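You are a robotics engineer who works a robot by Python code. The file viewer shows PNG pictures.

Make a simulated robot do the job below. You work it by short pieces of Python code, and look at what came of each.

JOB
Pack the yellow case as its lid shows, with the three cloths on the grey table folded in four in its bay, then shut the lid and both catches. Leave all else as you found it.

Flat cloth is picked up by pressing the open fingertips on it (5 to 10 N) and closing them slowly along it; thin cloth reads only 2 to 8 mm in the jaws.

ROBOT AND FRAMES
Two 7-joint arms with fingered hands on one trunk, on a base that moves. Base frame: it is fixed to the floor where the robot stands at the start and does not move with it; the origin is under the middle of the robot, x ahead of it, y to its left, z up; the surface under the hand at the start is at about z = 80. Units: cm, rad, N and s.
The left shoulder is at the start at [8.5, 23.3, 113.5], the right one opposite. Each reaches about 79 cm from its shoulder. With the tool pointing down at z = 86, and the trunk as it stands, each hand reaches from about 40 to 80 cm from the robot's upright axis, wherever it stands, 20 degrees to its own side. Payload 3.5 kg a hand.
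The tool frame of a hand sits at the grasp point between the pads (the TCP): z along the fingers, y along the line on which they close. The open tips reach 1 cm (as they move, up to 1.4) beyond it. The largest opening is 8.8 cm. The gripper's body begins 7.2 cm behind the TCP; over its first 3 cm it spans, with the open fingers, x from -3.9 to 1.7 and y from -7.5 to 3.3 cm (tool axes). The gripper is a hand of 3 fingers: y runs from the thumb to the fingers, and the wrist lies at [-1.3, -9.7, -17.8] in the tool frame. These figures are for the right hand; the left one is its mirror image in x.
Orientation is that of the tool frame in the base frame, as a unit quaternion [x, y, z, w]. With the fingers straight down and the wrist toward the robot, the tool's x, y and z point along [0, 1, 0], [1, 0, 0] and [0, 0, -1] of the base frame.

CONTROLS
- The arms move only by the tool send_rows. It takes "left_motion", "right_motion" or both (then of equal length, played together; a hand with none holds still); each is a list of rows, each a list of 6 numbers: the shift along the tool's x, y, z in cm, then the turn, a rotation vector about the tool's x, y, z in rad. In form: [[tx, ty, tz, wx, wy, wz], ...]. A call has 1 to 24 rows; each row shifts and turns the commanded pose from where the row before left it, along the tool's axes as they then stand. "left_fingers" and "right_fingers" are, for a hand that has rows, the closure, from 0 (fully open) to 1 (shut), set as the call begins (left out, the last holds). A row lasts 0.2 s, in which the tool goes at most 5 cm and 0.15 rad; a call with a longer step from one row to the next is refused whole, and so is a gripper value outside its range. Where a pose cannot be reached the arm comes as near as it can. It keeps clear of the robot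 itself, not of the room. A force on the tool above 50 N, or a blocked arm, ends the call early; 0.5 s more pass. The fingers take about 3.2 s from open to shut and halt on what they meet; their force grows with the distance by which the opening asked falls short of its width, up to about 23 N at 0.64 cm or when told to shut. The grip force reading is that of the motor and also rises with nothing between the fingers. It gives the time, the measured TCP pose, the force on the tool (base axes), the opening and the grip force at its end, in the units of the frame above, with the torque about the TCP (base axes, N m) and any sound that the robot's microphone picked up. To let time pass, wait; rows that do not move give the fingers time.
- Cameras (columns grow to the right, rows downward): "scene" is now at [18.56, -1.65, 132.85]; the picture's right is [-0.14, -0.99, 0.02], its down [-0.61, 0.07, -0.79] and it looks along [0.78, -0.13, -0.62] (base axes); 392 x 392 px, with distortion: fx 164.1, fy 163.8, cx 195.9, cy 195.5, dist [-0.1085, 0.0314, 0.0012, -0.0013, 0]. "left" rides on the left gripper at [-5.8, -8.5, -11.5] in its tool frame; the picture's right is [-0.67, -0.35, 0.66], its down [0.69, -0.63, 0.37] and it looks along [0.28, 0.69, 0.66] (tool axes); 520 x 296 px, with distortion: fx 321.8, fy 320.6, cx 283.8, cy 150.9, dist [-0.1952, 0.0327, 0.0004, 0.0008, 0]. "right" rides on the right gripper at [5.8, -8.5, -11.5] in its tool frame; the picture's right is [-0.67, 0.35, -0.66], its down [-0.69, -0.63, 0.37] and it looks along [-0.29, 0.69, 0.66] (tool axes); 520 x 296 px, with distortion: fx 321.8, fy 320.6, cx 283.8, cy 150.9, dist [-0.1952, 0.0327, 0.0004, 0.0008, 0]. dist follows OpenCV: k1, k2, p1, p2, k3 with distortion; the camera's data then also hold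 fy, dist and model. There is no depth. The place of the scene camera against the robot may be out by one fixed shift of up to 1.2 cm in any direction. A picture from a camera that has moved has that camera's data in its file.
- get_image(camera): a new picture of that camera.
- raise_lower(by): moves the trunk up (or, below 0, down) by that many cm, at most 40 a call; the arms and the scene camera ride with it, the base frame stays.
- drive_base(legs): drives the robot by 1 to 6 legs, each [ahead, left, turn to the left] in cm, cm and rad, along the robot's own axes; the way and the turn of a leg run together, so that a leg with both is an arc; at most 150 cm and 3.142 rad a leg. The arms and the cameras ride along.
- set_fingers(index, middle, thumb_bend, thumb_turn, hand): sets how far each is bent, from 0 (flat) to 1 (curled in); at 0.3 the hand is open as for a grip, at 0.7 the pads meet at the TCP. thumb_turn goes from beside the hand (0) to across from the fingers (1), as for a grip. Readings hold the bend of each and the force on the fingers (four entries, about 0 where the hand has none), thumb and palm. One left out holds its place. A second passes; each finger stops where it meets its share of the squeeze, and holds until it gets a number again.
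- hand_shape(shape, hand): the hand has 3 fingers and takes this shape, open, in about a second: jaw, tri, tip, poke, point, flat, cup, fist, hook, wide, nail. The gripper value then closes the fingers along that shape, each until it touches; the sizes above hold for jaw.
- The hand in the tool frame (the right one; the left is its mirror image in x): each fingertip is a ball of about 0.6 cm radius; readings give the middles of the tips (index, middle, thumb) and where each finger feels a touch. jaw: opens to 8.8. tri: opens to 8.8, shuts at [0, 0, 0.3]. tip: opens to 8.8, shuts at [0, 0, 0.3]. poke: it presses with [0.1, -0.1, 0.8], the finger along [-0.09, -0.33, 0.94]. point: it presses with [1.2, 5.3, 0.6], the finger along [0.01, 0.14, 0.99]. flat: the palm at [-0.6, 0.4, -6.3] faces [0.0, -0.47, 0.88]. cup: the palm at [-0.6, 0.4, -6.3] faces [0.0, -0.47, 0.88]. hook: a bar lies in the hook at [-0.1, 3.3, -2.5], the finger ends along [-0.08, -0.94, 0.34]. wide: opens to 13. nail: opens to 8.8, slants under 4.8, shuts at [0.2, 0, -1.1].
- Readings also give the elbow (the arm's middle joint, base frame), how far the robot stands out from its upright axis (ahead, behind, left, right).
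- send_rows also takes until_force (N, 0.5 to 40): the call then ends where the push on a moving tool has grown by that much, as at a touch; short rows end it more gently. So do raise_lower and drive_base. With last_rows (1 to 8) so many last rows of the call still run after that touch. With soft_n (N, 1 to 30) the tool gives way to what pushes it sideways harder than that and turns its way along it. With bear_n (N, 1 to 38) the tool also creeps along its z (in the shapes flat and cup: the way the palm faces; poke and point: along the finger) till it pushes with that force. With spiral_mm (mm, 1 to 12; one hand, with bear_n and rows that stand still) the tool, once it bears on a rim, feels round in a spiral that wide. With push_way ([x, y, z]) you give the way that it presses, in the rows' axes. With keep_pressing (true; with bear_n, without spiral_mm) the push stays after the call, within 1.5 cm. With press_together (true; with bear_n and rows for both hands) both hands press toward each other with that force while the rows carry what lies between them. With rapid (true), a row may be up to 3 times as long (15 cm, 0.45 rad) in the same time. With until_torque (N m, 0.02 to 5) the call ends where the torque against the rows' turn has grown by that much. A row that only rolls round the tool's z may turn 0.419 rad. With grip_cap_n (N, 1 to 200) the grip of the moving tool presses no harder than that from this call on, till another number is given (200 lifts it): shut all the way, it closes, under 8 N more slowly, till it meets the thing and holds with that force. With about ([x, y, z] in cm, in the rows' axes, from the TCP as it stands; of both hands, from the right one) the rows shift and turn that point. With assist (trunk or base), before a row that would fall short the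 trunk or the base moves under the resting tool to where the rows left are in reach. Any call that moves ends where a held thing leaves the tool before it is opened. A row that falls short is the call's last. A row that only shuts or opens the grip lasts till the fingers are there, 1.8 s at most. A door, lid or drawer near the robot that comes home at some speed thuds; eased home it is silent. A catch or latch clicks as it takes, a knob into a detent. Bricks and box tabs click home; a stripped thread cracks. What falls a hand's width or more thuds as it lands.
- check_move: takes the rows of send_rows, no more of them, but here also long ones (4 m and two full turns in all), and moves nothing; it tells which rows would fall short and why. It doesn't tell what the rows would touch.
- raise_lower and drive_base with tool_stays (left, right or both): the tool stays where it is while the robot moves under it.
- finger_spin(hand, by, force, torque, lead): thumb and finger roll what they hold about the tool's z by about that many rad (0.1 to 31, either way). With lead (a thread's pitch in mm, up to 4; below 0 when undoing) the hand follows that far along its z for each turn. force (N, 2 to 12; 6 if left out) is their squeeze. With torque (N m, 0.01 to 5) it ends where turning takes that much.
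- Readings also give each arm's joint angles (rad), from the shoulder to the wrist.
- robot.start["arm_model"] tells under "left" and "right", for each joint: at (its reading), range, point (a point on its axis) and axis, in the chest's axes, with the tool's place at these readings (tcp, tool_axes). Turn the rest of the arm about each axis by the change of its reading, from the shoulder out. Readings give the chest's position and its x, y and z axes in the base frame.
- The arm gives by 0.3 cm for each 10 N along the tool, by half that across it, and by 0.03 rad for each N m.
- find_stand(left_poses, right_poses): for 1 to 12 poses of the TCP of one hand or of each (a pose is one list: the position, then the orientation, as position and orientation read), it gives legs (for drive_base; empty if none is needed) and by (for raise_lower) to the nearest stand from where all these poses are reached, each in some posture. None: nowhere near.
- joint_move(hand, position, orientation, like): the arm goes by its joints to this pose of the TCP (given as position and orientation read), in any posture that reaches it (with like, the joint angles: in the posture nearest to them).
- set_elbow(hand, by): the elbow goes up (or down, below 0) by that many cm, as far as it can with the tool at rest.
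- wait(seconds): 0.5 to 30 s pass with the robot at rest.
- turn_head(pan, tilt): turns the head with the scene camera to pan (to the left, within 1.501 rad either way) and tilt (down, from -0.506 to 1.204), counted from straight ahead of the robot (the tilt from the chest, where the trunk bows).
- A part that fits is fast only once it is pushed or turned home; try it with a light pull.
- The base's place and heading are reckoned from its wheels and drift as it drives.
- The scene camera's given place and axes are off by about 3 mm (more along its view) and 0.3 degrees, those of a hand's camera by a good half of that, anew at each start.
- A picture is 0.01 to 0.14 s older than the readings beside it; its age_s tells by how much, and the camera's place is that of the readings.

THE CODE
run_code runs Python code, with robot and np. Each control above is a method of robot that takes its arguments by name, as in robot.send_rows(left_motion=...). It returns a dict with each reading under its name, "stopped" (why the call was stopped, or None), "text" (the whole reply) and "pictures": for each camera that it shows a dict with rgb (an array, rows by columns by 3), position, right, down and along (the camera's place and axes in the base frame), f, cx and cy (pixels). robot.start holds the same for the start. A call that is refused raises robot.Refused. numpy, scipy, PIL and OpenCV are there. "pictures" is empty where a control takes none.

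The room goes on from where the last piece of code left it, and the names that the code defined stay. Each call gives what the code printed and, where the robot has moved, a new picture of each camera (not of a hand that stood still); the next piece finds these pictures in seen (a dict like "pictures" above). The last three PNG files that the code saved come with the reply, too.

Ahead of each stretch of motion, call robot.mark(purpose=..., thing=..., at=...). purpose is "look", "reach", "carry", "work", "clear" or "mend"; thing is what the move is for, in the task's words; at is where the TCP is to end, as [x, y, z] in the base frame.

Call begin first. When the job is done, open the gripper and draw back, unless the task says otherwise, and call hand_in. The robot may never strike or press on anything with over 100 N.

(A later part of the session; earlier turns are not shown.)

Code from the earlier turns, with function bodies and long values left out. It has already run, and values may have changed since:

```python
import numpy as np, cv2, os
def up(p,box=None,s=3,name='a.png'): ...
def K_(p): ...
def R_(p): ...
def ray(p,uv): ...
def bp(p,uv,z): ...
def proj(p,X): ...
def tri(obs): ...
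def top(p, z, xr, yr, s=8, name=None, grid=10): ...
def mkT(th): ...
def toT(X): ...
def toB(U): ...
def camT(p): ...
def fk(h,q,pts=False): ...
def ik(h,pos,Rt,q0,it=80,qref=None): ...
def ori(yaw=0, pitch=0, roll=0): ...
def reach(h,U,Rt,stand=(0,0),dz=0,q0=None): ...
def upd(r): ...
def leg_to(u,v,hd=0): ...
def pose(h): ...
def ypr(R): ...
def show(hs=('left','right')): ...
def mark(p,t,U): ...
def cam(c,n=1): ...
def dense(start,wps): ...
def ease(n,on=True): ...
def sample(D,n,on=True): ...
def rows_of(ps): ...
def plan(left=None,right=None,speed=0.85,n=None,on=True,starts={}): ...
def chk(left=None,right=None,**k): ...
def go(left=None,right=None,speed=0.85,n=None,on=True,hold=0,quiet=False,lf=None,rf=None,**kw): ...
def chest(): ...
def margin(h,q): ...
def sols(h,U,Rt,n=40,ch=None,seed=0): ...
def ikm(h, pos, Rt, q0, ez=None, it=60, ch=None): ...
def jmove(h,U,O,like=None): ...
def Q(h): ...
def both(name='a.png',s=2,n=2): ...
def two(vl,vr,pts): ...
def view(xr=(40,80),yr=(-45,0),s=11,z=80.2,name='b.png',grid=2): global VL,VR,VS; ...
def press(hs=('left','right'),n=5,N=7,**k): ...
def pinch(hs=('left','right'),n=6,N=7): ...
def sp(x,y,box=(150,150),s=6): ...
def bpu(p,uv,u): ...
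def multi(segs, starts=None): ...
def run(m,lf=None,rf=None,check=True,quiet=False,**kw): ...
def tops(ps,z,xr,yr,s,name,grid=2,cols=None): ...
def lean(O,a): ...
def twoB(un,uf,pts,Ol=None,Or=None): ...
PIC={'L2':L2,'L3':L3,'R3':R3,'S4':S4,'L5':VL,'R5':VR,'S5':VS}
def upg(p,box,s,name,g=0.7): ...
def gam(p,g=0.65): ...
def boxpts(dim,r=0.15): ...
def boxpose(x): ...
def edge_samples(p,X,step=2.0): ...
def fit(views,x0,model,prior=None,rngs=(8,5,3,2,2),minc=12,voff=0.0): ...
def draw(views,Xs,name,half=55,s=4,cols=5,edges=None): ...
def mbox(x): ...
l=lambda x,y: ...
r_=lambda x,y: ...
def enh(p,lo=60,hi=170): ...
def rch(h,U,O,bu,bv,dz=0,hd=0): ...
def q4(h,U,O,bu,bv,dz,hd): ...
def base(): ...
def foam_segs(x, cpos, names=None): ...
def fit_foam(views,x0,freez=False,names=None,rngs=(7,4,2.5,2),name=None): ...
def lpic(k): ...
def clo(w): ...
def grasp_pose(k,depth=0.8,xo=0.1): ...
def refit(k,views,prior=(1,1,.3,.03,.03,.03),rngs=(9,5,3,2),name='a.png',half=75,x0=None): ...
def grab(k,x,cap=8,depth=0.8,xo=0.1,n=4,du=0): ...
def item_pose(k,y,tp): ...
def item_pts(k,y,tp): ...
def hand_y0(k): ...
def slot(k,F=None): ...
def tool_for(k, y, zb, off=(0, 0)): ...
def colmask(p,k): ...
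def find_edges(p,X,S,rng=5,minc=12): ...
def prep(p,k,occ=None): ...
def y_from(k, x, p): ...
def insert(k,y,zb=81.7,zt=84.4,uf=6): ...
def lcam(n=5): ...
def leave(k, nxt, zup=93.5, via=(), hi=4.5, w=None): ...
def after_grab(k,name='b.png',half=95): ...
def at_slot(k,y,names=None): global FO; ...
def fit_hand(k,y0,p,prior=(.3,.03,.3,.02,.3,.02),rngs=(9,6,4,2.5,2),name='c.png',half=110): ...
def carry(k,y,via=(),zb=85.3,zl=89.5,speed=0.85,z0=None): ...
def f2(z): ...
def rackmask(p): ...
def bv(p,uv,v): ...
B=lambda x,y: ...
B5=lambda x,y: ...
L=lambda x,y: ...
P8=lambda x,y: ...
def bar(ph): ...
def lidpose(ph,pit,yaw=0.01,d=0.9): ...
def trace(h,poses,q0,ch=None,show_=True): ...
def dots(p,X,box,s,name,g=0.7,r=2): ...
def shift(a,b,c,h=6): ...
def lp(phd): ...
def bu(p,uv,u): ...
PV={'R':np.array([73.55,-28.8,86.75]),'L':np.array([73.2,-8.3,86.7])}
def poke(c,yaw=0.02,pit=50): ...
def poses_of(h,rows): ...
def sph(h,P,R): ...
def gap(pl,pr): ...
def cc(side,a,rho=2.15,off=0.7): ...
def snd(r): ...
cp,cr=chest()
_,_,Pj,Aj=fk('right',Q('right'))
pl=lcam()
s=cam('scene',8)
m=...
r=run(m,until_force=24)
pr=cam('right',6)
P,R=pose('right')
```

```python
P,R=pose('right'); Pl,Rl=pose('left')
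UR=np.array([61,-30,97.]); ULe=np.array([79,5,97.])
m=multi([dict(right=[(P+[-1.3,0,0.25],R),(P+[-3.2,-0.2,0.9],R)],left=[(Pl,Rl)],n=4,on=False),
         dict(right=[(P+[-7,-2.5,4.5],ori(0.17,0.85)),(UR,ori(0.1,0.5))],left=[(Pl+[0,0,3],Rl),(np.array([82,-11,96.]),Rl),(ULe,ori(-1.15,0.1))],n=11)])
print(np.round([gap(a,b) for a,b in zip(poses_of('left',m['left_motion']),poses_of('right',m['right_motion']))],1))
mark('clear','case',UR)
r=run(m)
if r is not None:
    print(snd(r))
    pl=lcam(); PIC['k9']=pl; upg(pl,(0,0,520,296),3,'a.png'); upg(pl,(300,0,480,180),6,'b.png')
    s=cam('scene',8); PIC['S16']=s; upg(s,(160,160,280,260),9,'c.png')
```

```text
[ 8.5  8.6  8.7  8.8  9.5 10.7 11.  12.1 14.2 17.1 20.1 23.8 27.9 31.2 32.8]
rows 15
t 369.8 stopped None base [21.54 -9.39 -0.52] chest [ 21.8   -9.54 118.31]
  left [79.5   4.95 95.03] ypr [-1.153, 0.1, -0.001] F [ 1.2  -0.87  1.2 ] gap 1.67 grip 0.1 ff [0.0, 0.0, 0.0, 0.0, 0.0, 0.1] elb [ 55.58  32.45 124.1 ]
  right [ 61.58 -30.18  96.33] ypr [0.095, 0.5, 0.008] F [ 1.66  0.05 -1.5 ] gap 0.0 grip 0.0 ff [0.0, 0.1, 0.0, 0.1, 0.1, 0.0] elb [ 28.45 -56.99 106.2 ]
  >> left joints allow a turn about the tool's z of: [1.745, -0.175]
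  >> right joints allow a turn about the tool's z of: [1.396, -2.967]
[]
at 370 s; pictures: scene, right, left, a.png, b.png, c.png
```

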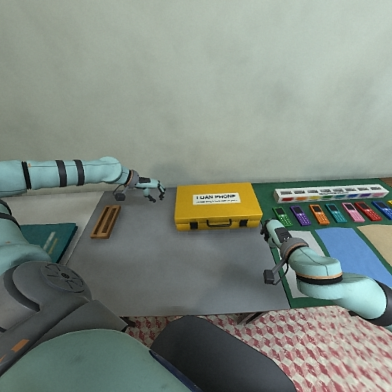

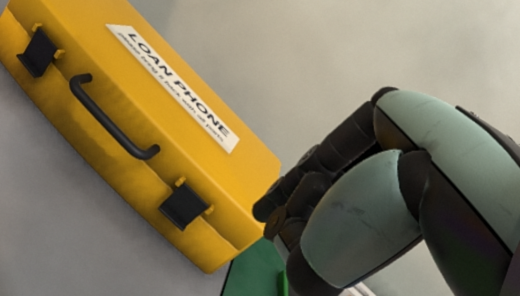

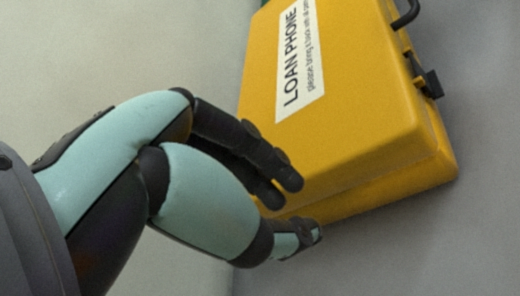

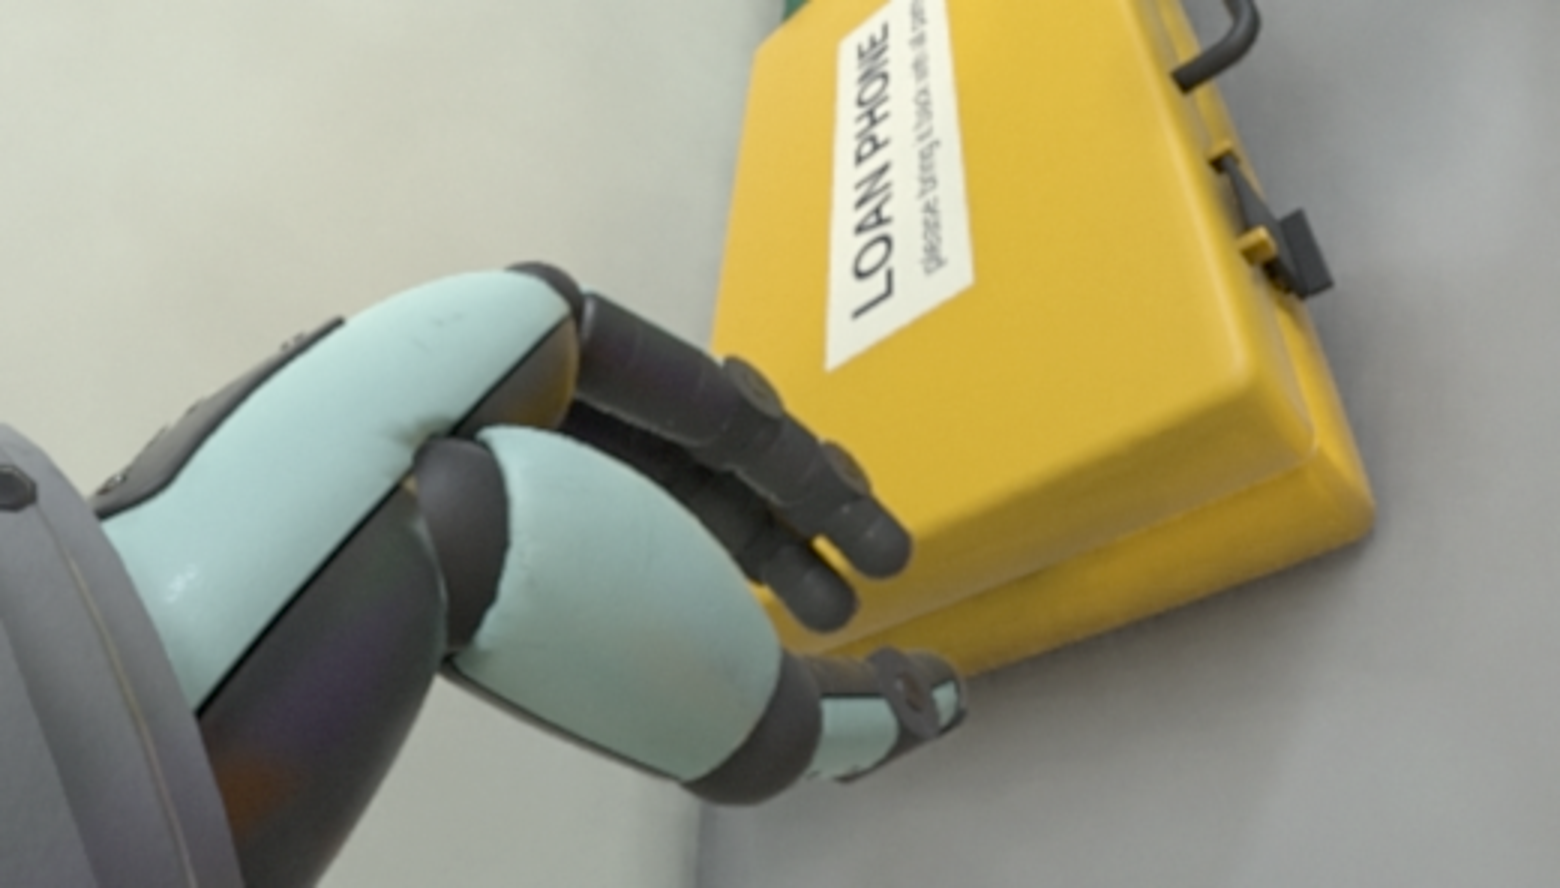

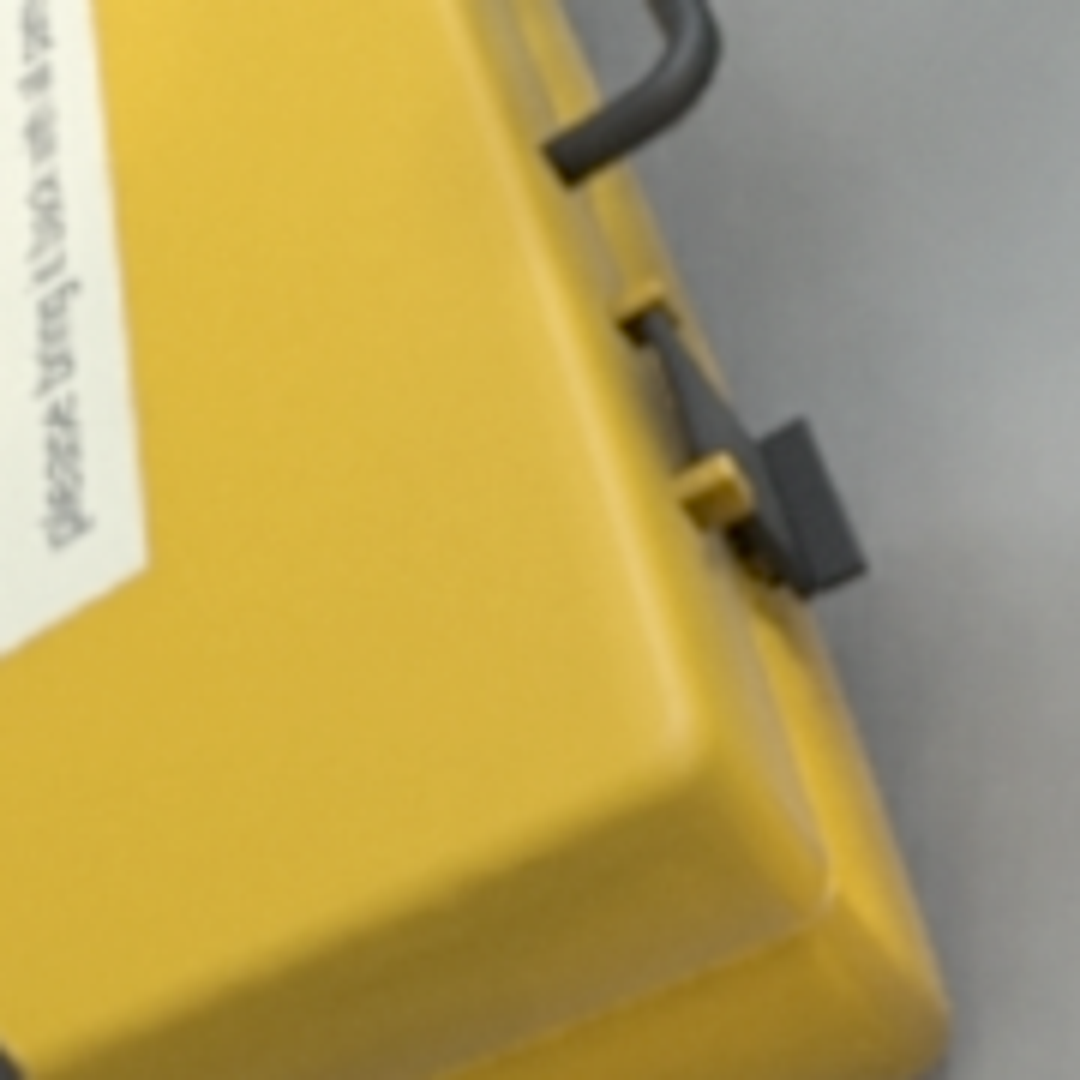

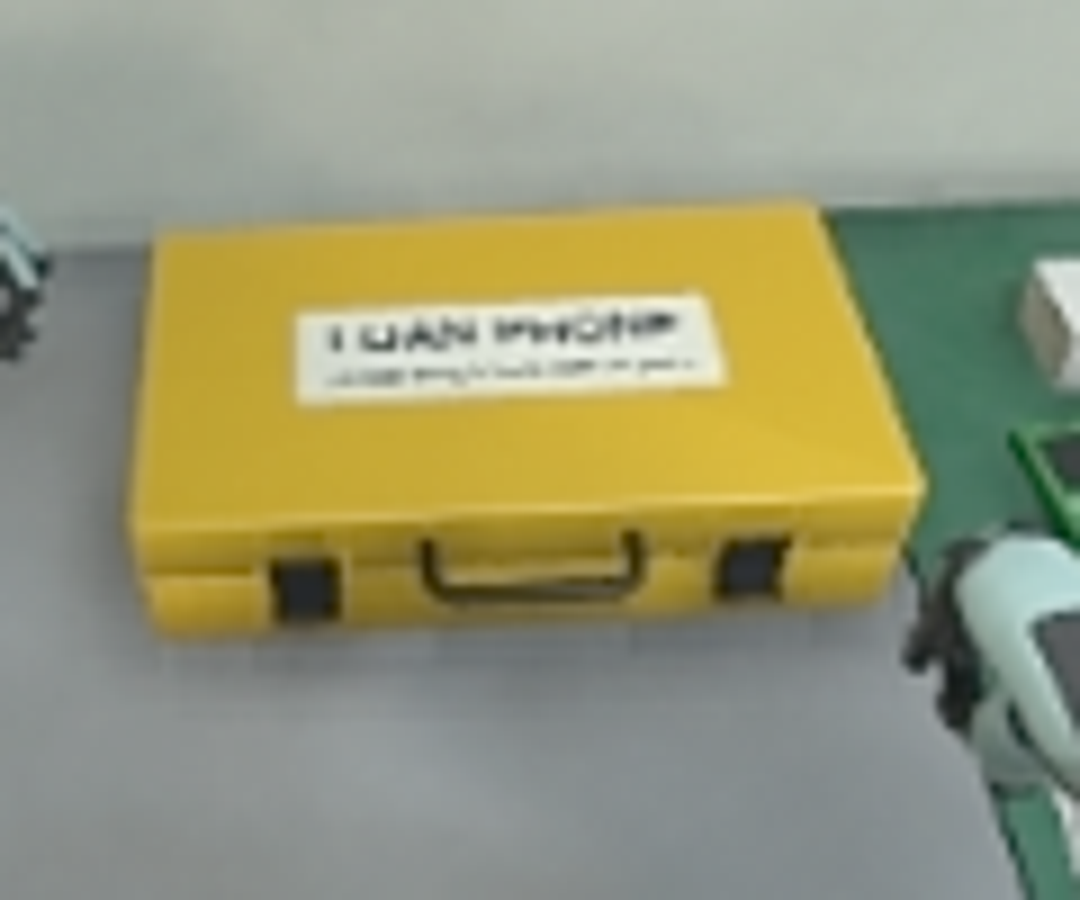

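```python
K8=lambda x,y:(340+x/8-.5,y/8-.5); K6=lambda x,y:(300+x/6-.5,y/6-.5)
def off(p,lug,tab): 
    a=bp(p,lug,87.0); b=bp(p,tab,83.55); return np.round(a,2),np.round(b,2),round(a[0]-b[0],2)
print('right, latched  ',off(PIC['k5'],K8(915,280),K8(1097,478)))
print('right, unlatched',off(PIC['k3'],K8(890,250),K8(1102,415)))
print('left now        ',off(pl,K6(737,472),K6(866,570)))
pr=cam('right',8); PIC['r10']=pr; upg(pr,(0,0,296,296),4.5,'a.png')
s0=PIC['S4']; upg(s0,(0,130,392,330),4,'b.png'); upg(PIC['S16'],(0,130,392,330),4,'c.png')
```

```text
right, latched   (array([ 73.29, -26.68,  87.  ]), array([ 72.62, -27.17,  83.55]), np.float64(0.67))
right, unlatched (array([ 73.23, -26.67,  87.  ]), array([ 72.25, -27.29,  83.55]), np.float64(0.98))
left now         (array([73.43, -6.56, 87.  ]), array([72.84, -7.07, 83.55]), np.float64(0.59))
at 370 s; pictures: a.png, b.png, c.png
```

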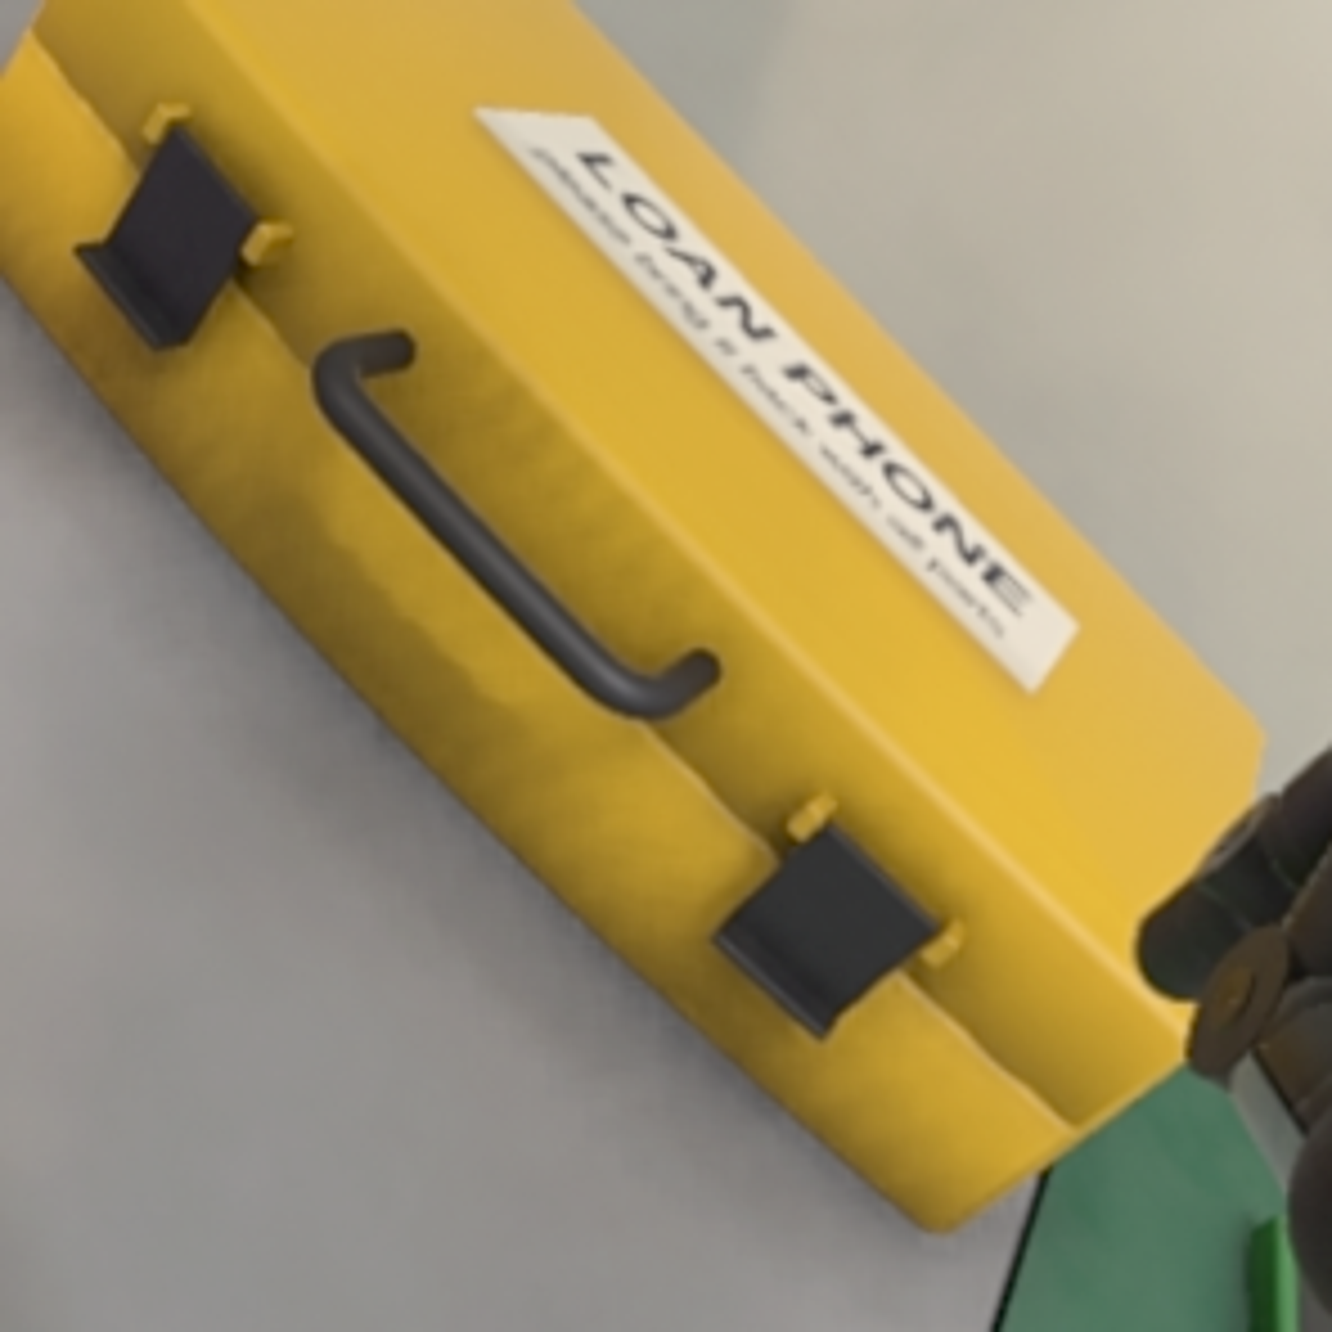

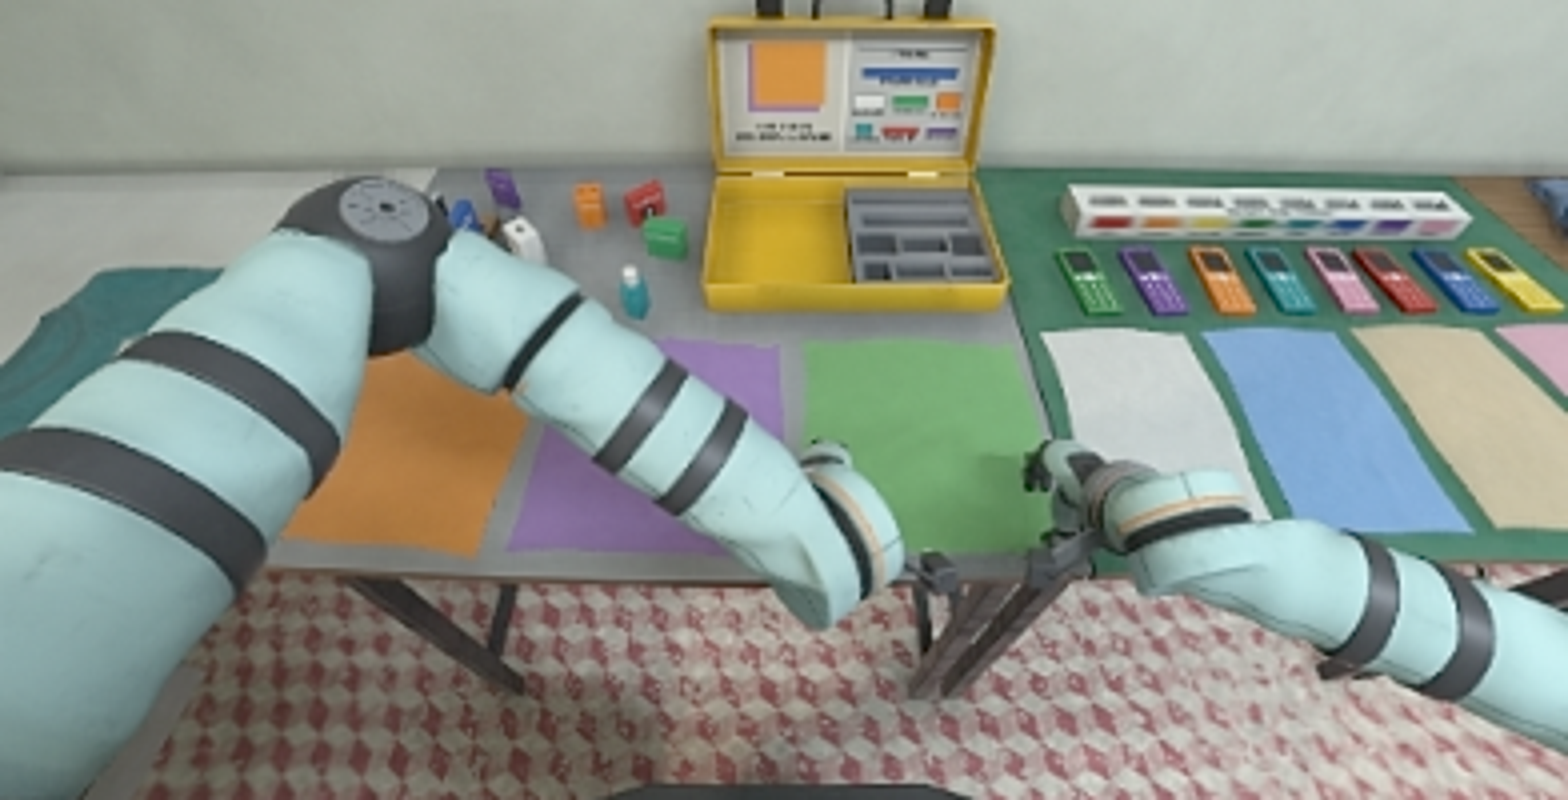

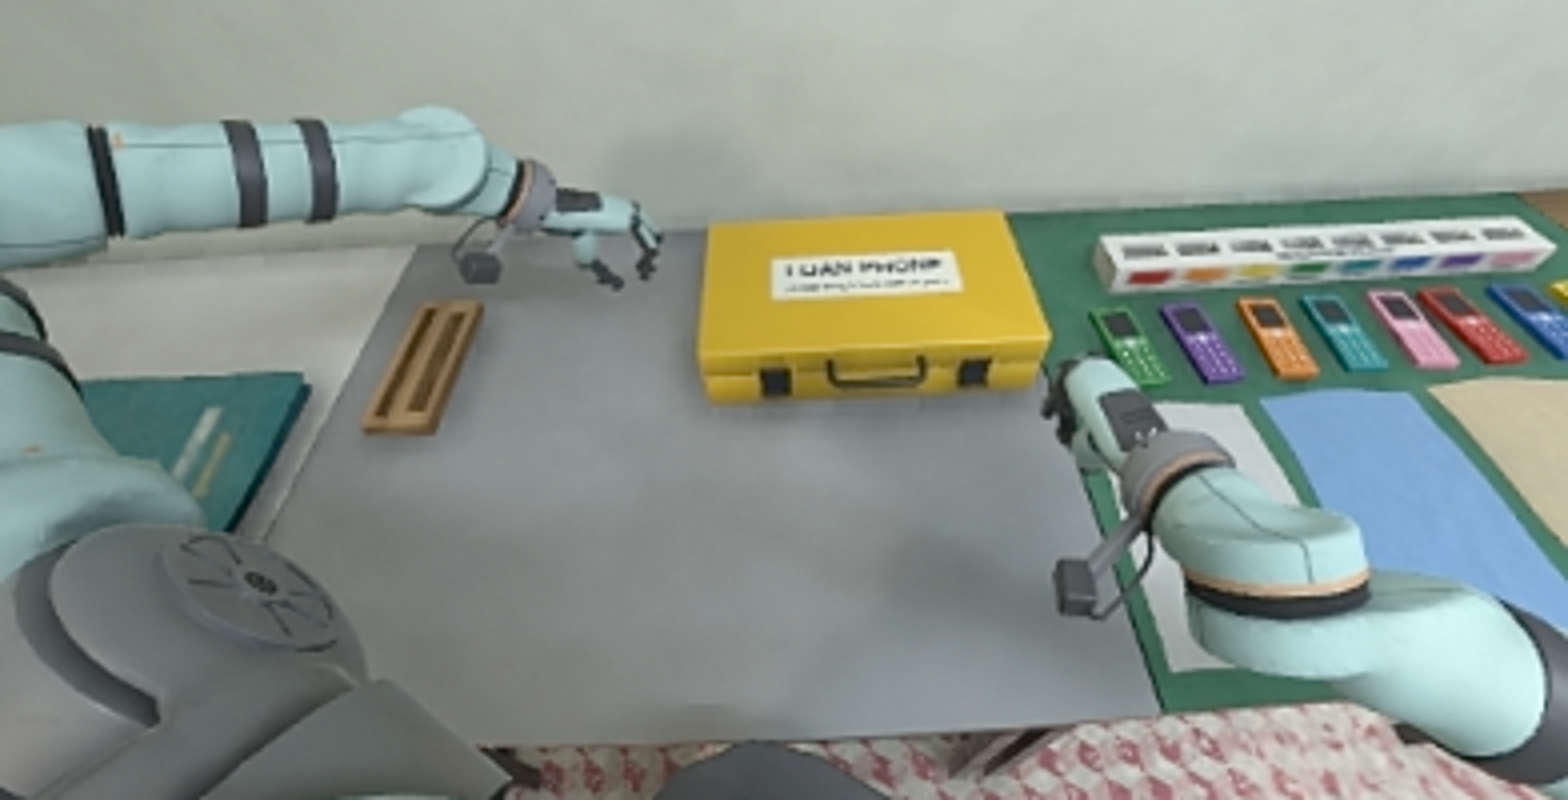

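```python
UE=np.array([68,15,101.]); mark('clear','case',UE)
r=run(plan(left=[(UE,ori(-0.9,0.1))],n=8),lf=0.0)
r=upd(robot.hand_shape(shape='jaw',hand='right')); show(['left','right']); print(snd(r))
s=cam('scene',6); upg(s,(60,130,392,330),4.5,'c.png')
```

```text
rows 8
t 371.8 stopped None base [21.42 -9.35 -0.52] chest [ 21.68  -9.5  118.37]
  left [ 67.97  15.11 100.99] ypr [-0.901, 0.104, 0.0] F [0.44 0.42 0.5 ] gap 8.32 grip 0.1 ff [0.1, 0.1, 0.0, 0.1, 0.0, 0.0] elb [ 39.89  34.32 134.1 ]
  >> left joints allow a turn about the tool's z of: [1.571, -0.524]
t 372.7 stopped None base [21.45 -9.35 -0.52] chest [ 21.71  -9.5  118.37]
  left [ 68.01  15.11 100.97] ypr [-0.901, 0.104, 0.0] F [0.39 0.14 0.7 ] gap 8.32 grip 0.0 ff [0.0, 0.0, 0.0, 0.1, 0.1, 0.1] elb [ 39.97  34.37 134.1 ]
  right [ 61.56 -30.14  96.35] ypr [0.095, 0.5, 0.008] F [ 2.03 -0.31 -1.1 ] gap 7.91 grip 0.0 ff [0.0, 0.0, 0.0, 0.0, 0.1, 0.0] elb [ 28.39 -56.91 106.3 ]
[]
at 373 s; pictures: scene, right, left, c.png
```

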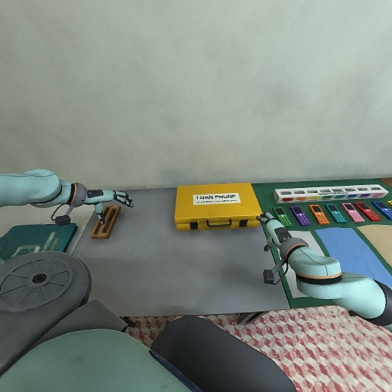

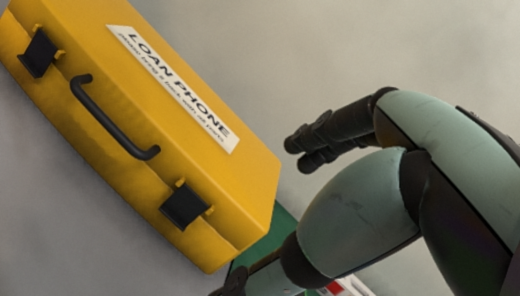

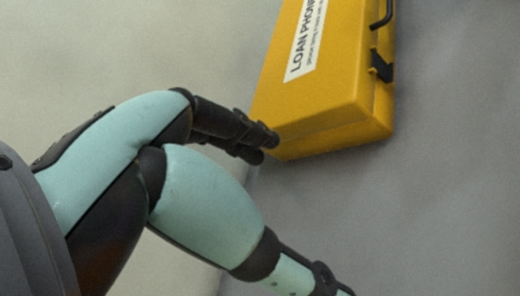

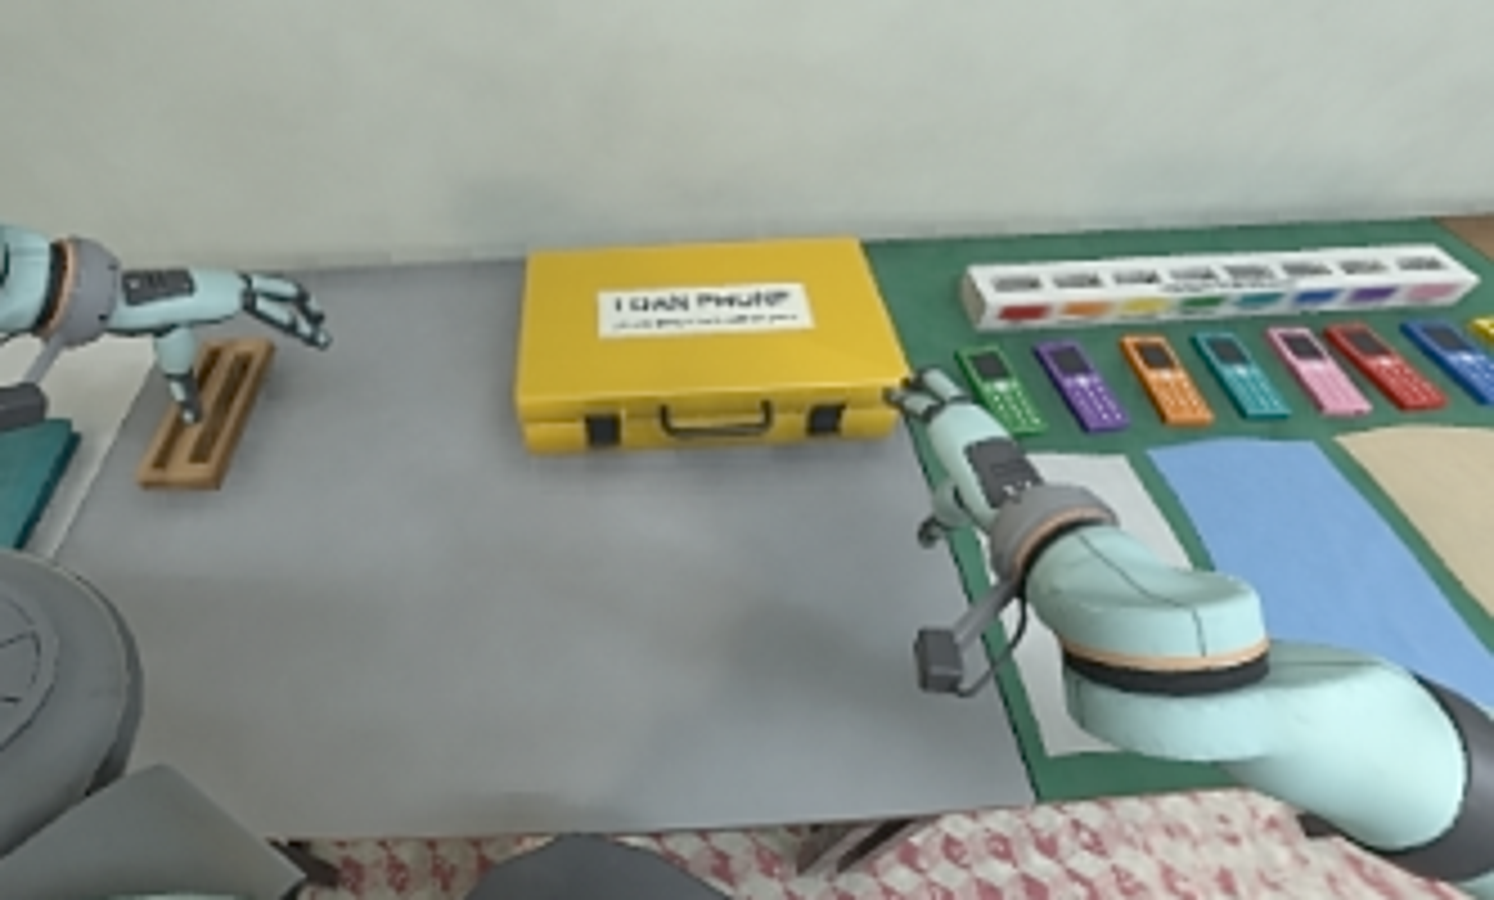

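Request:
hand_in()

```text
Handed in.
```

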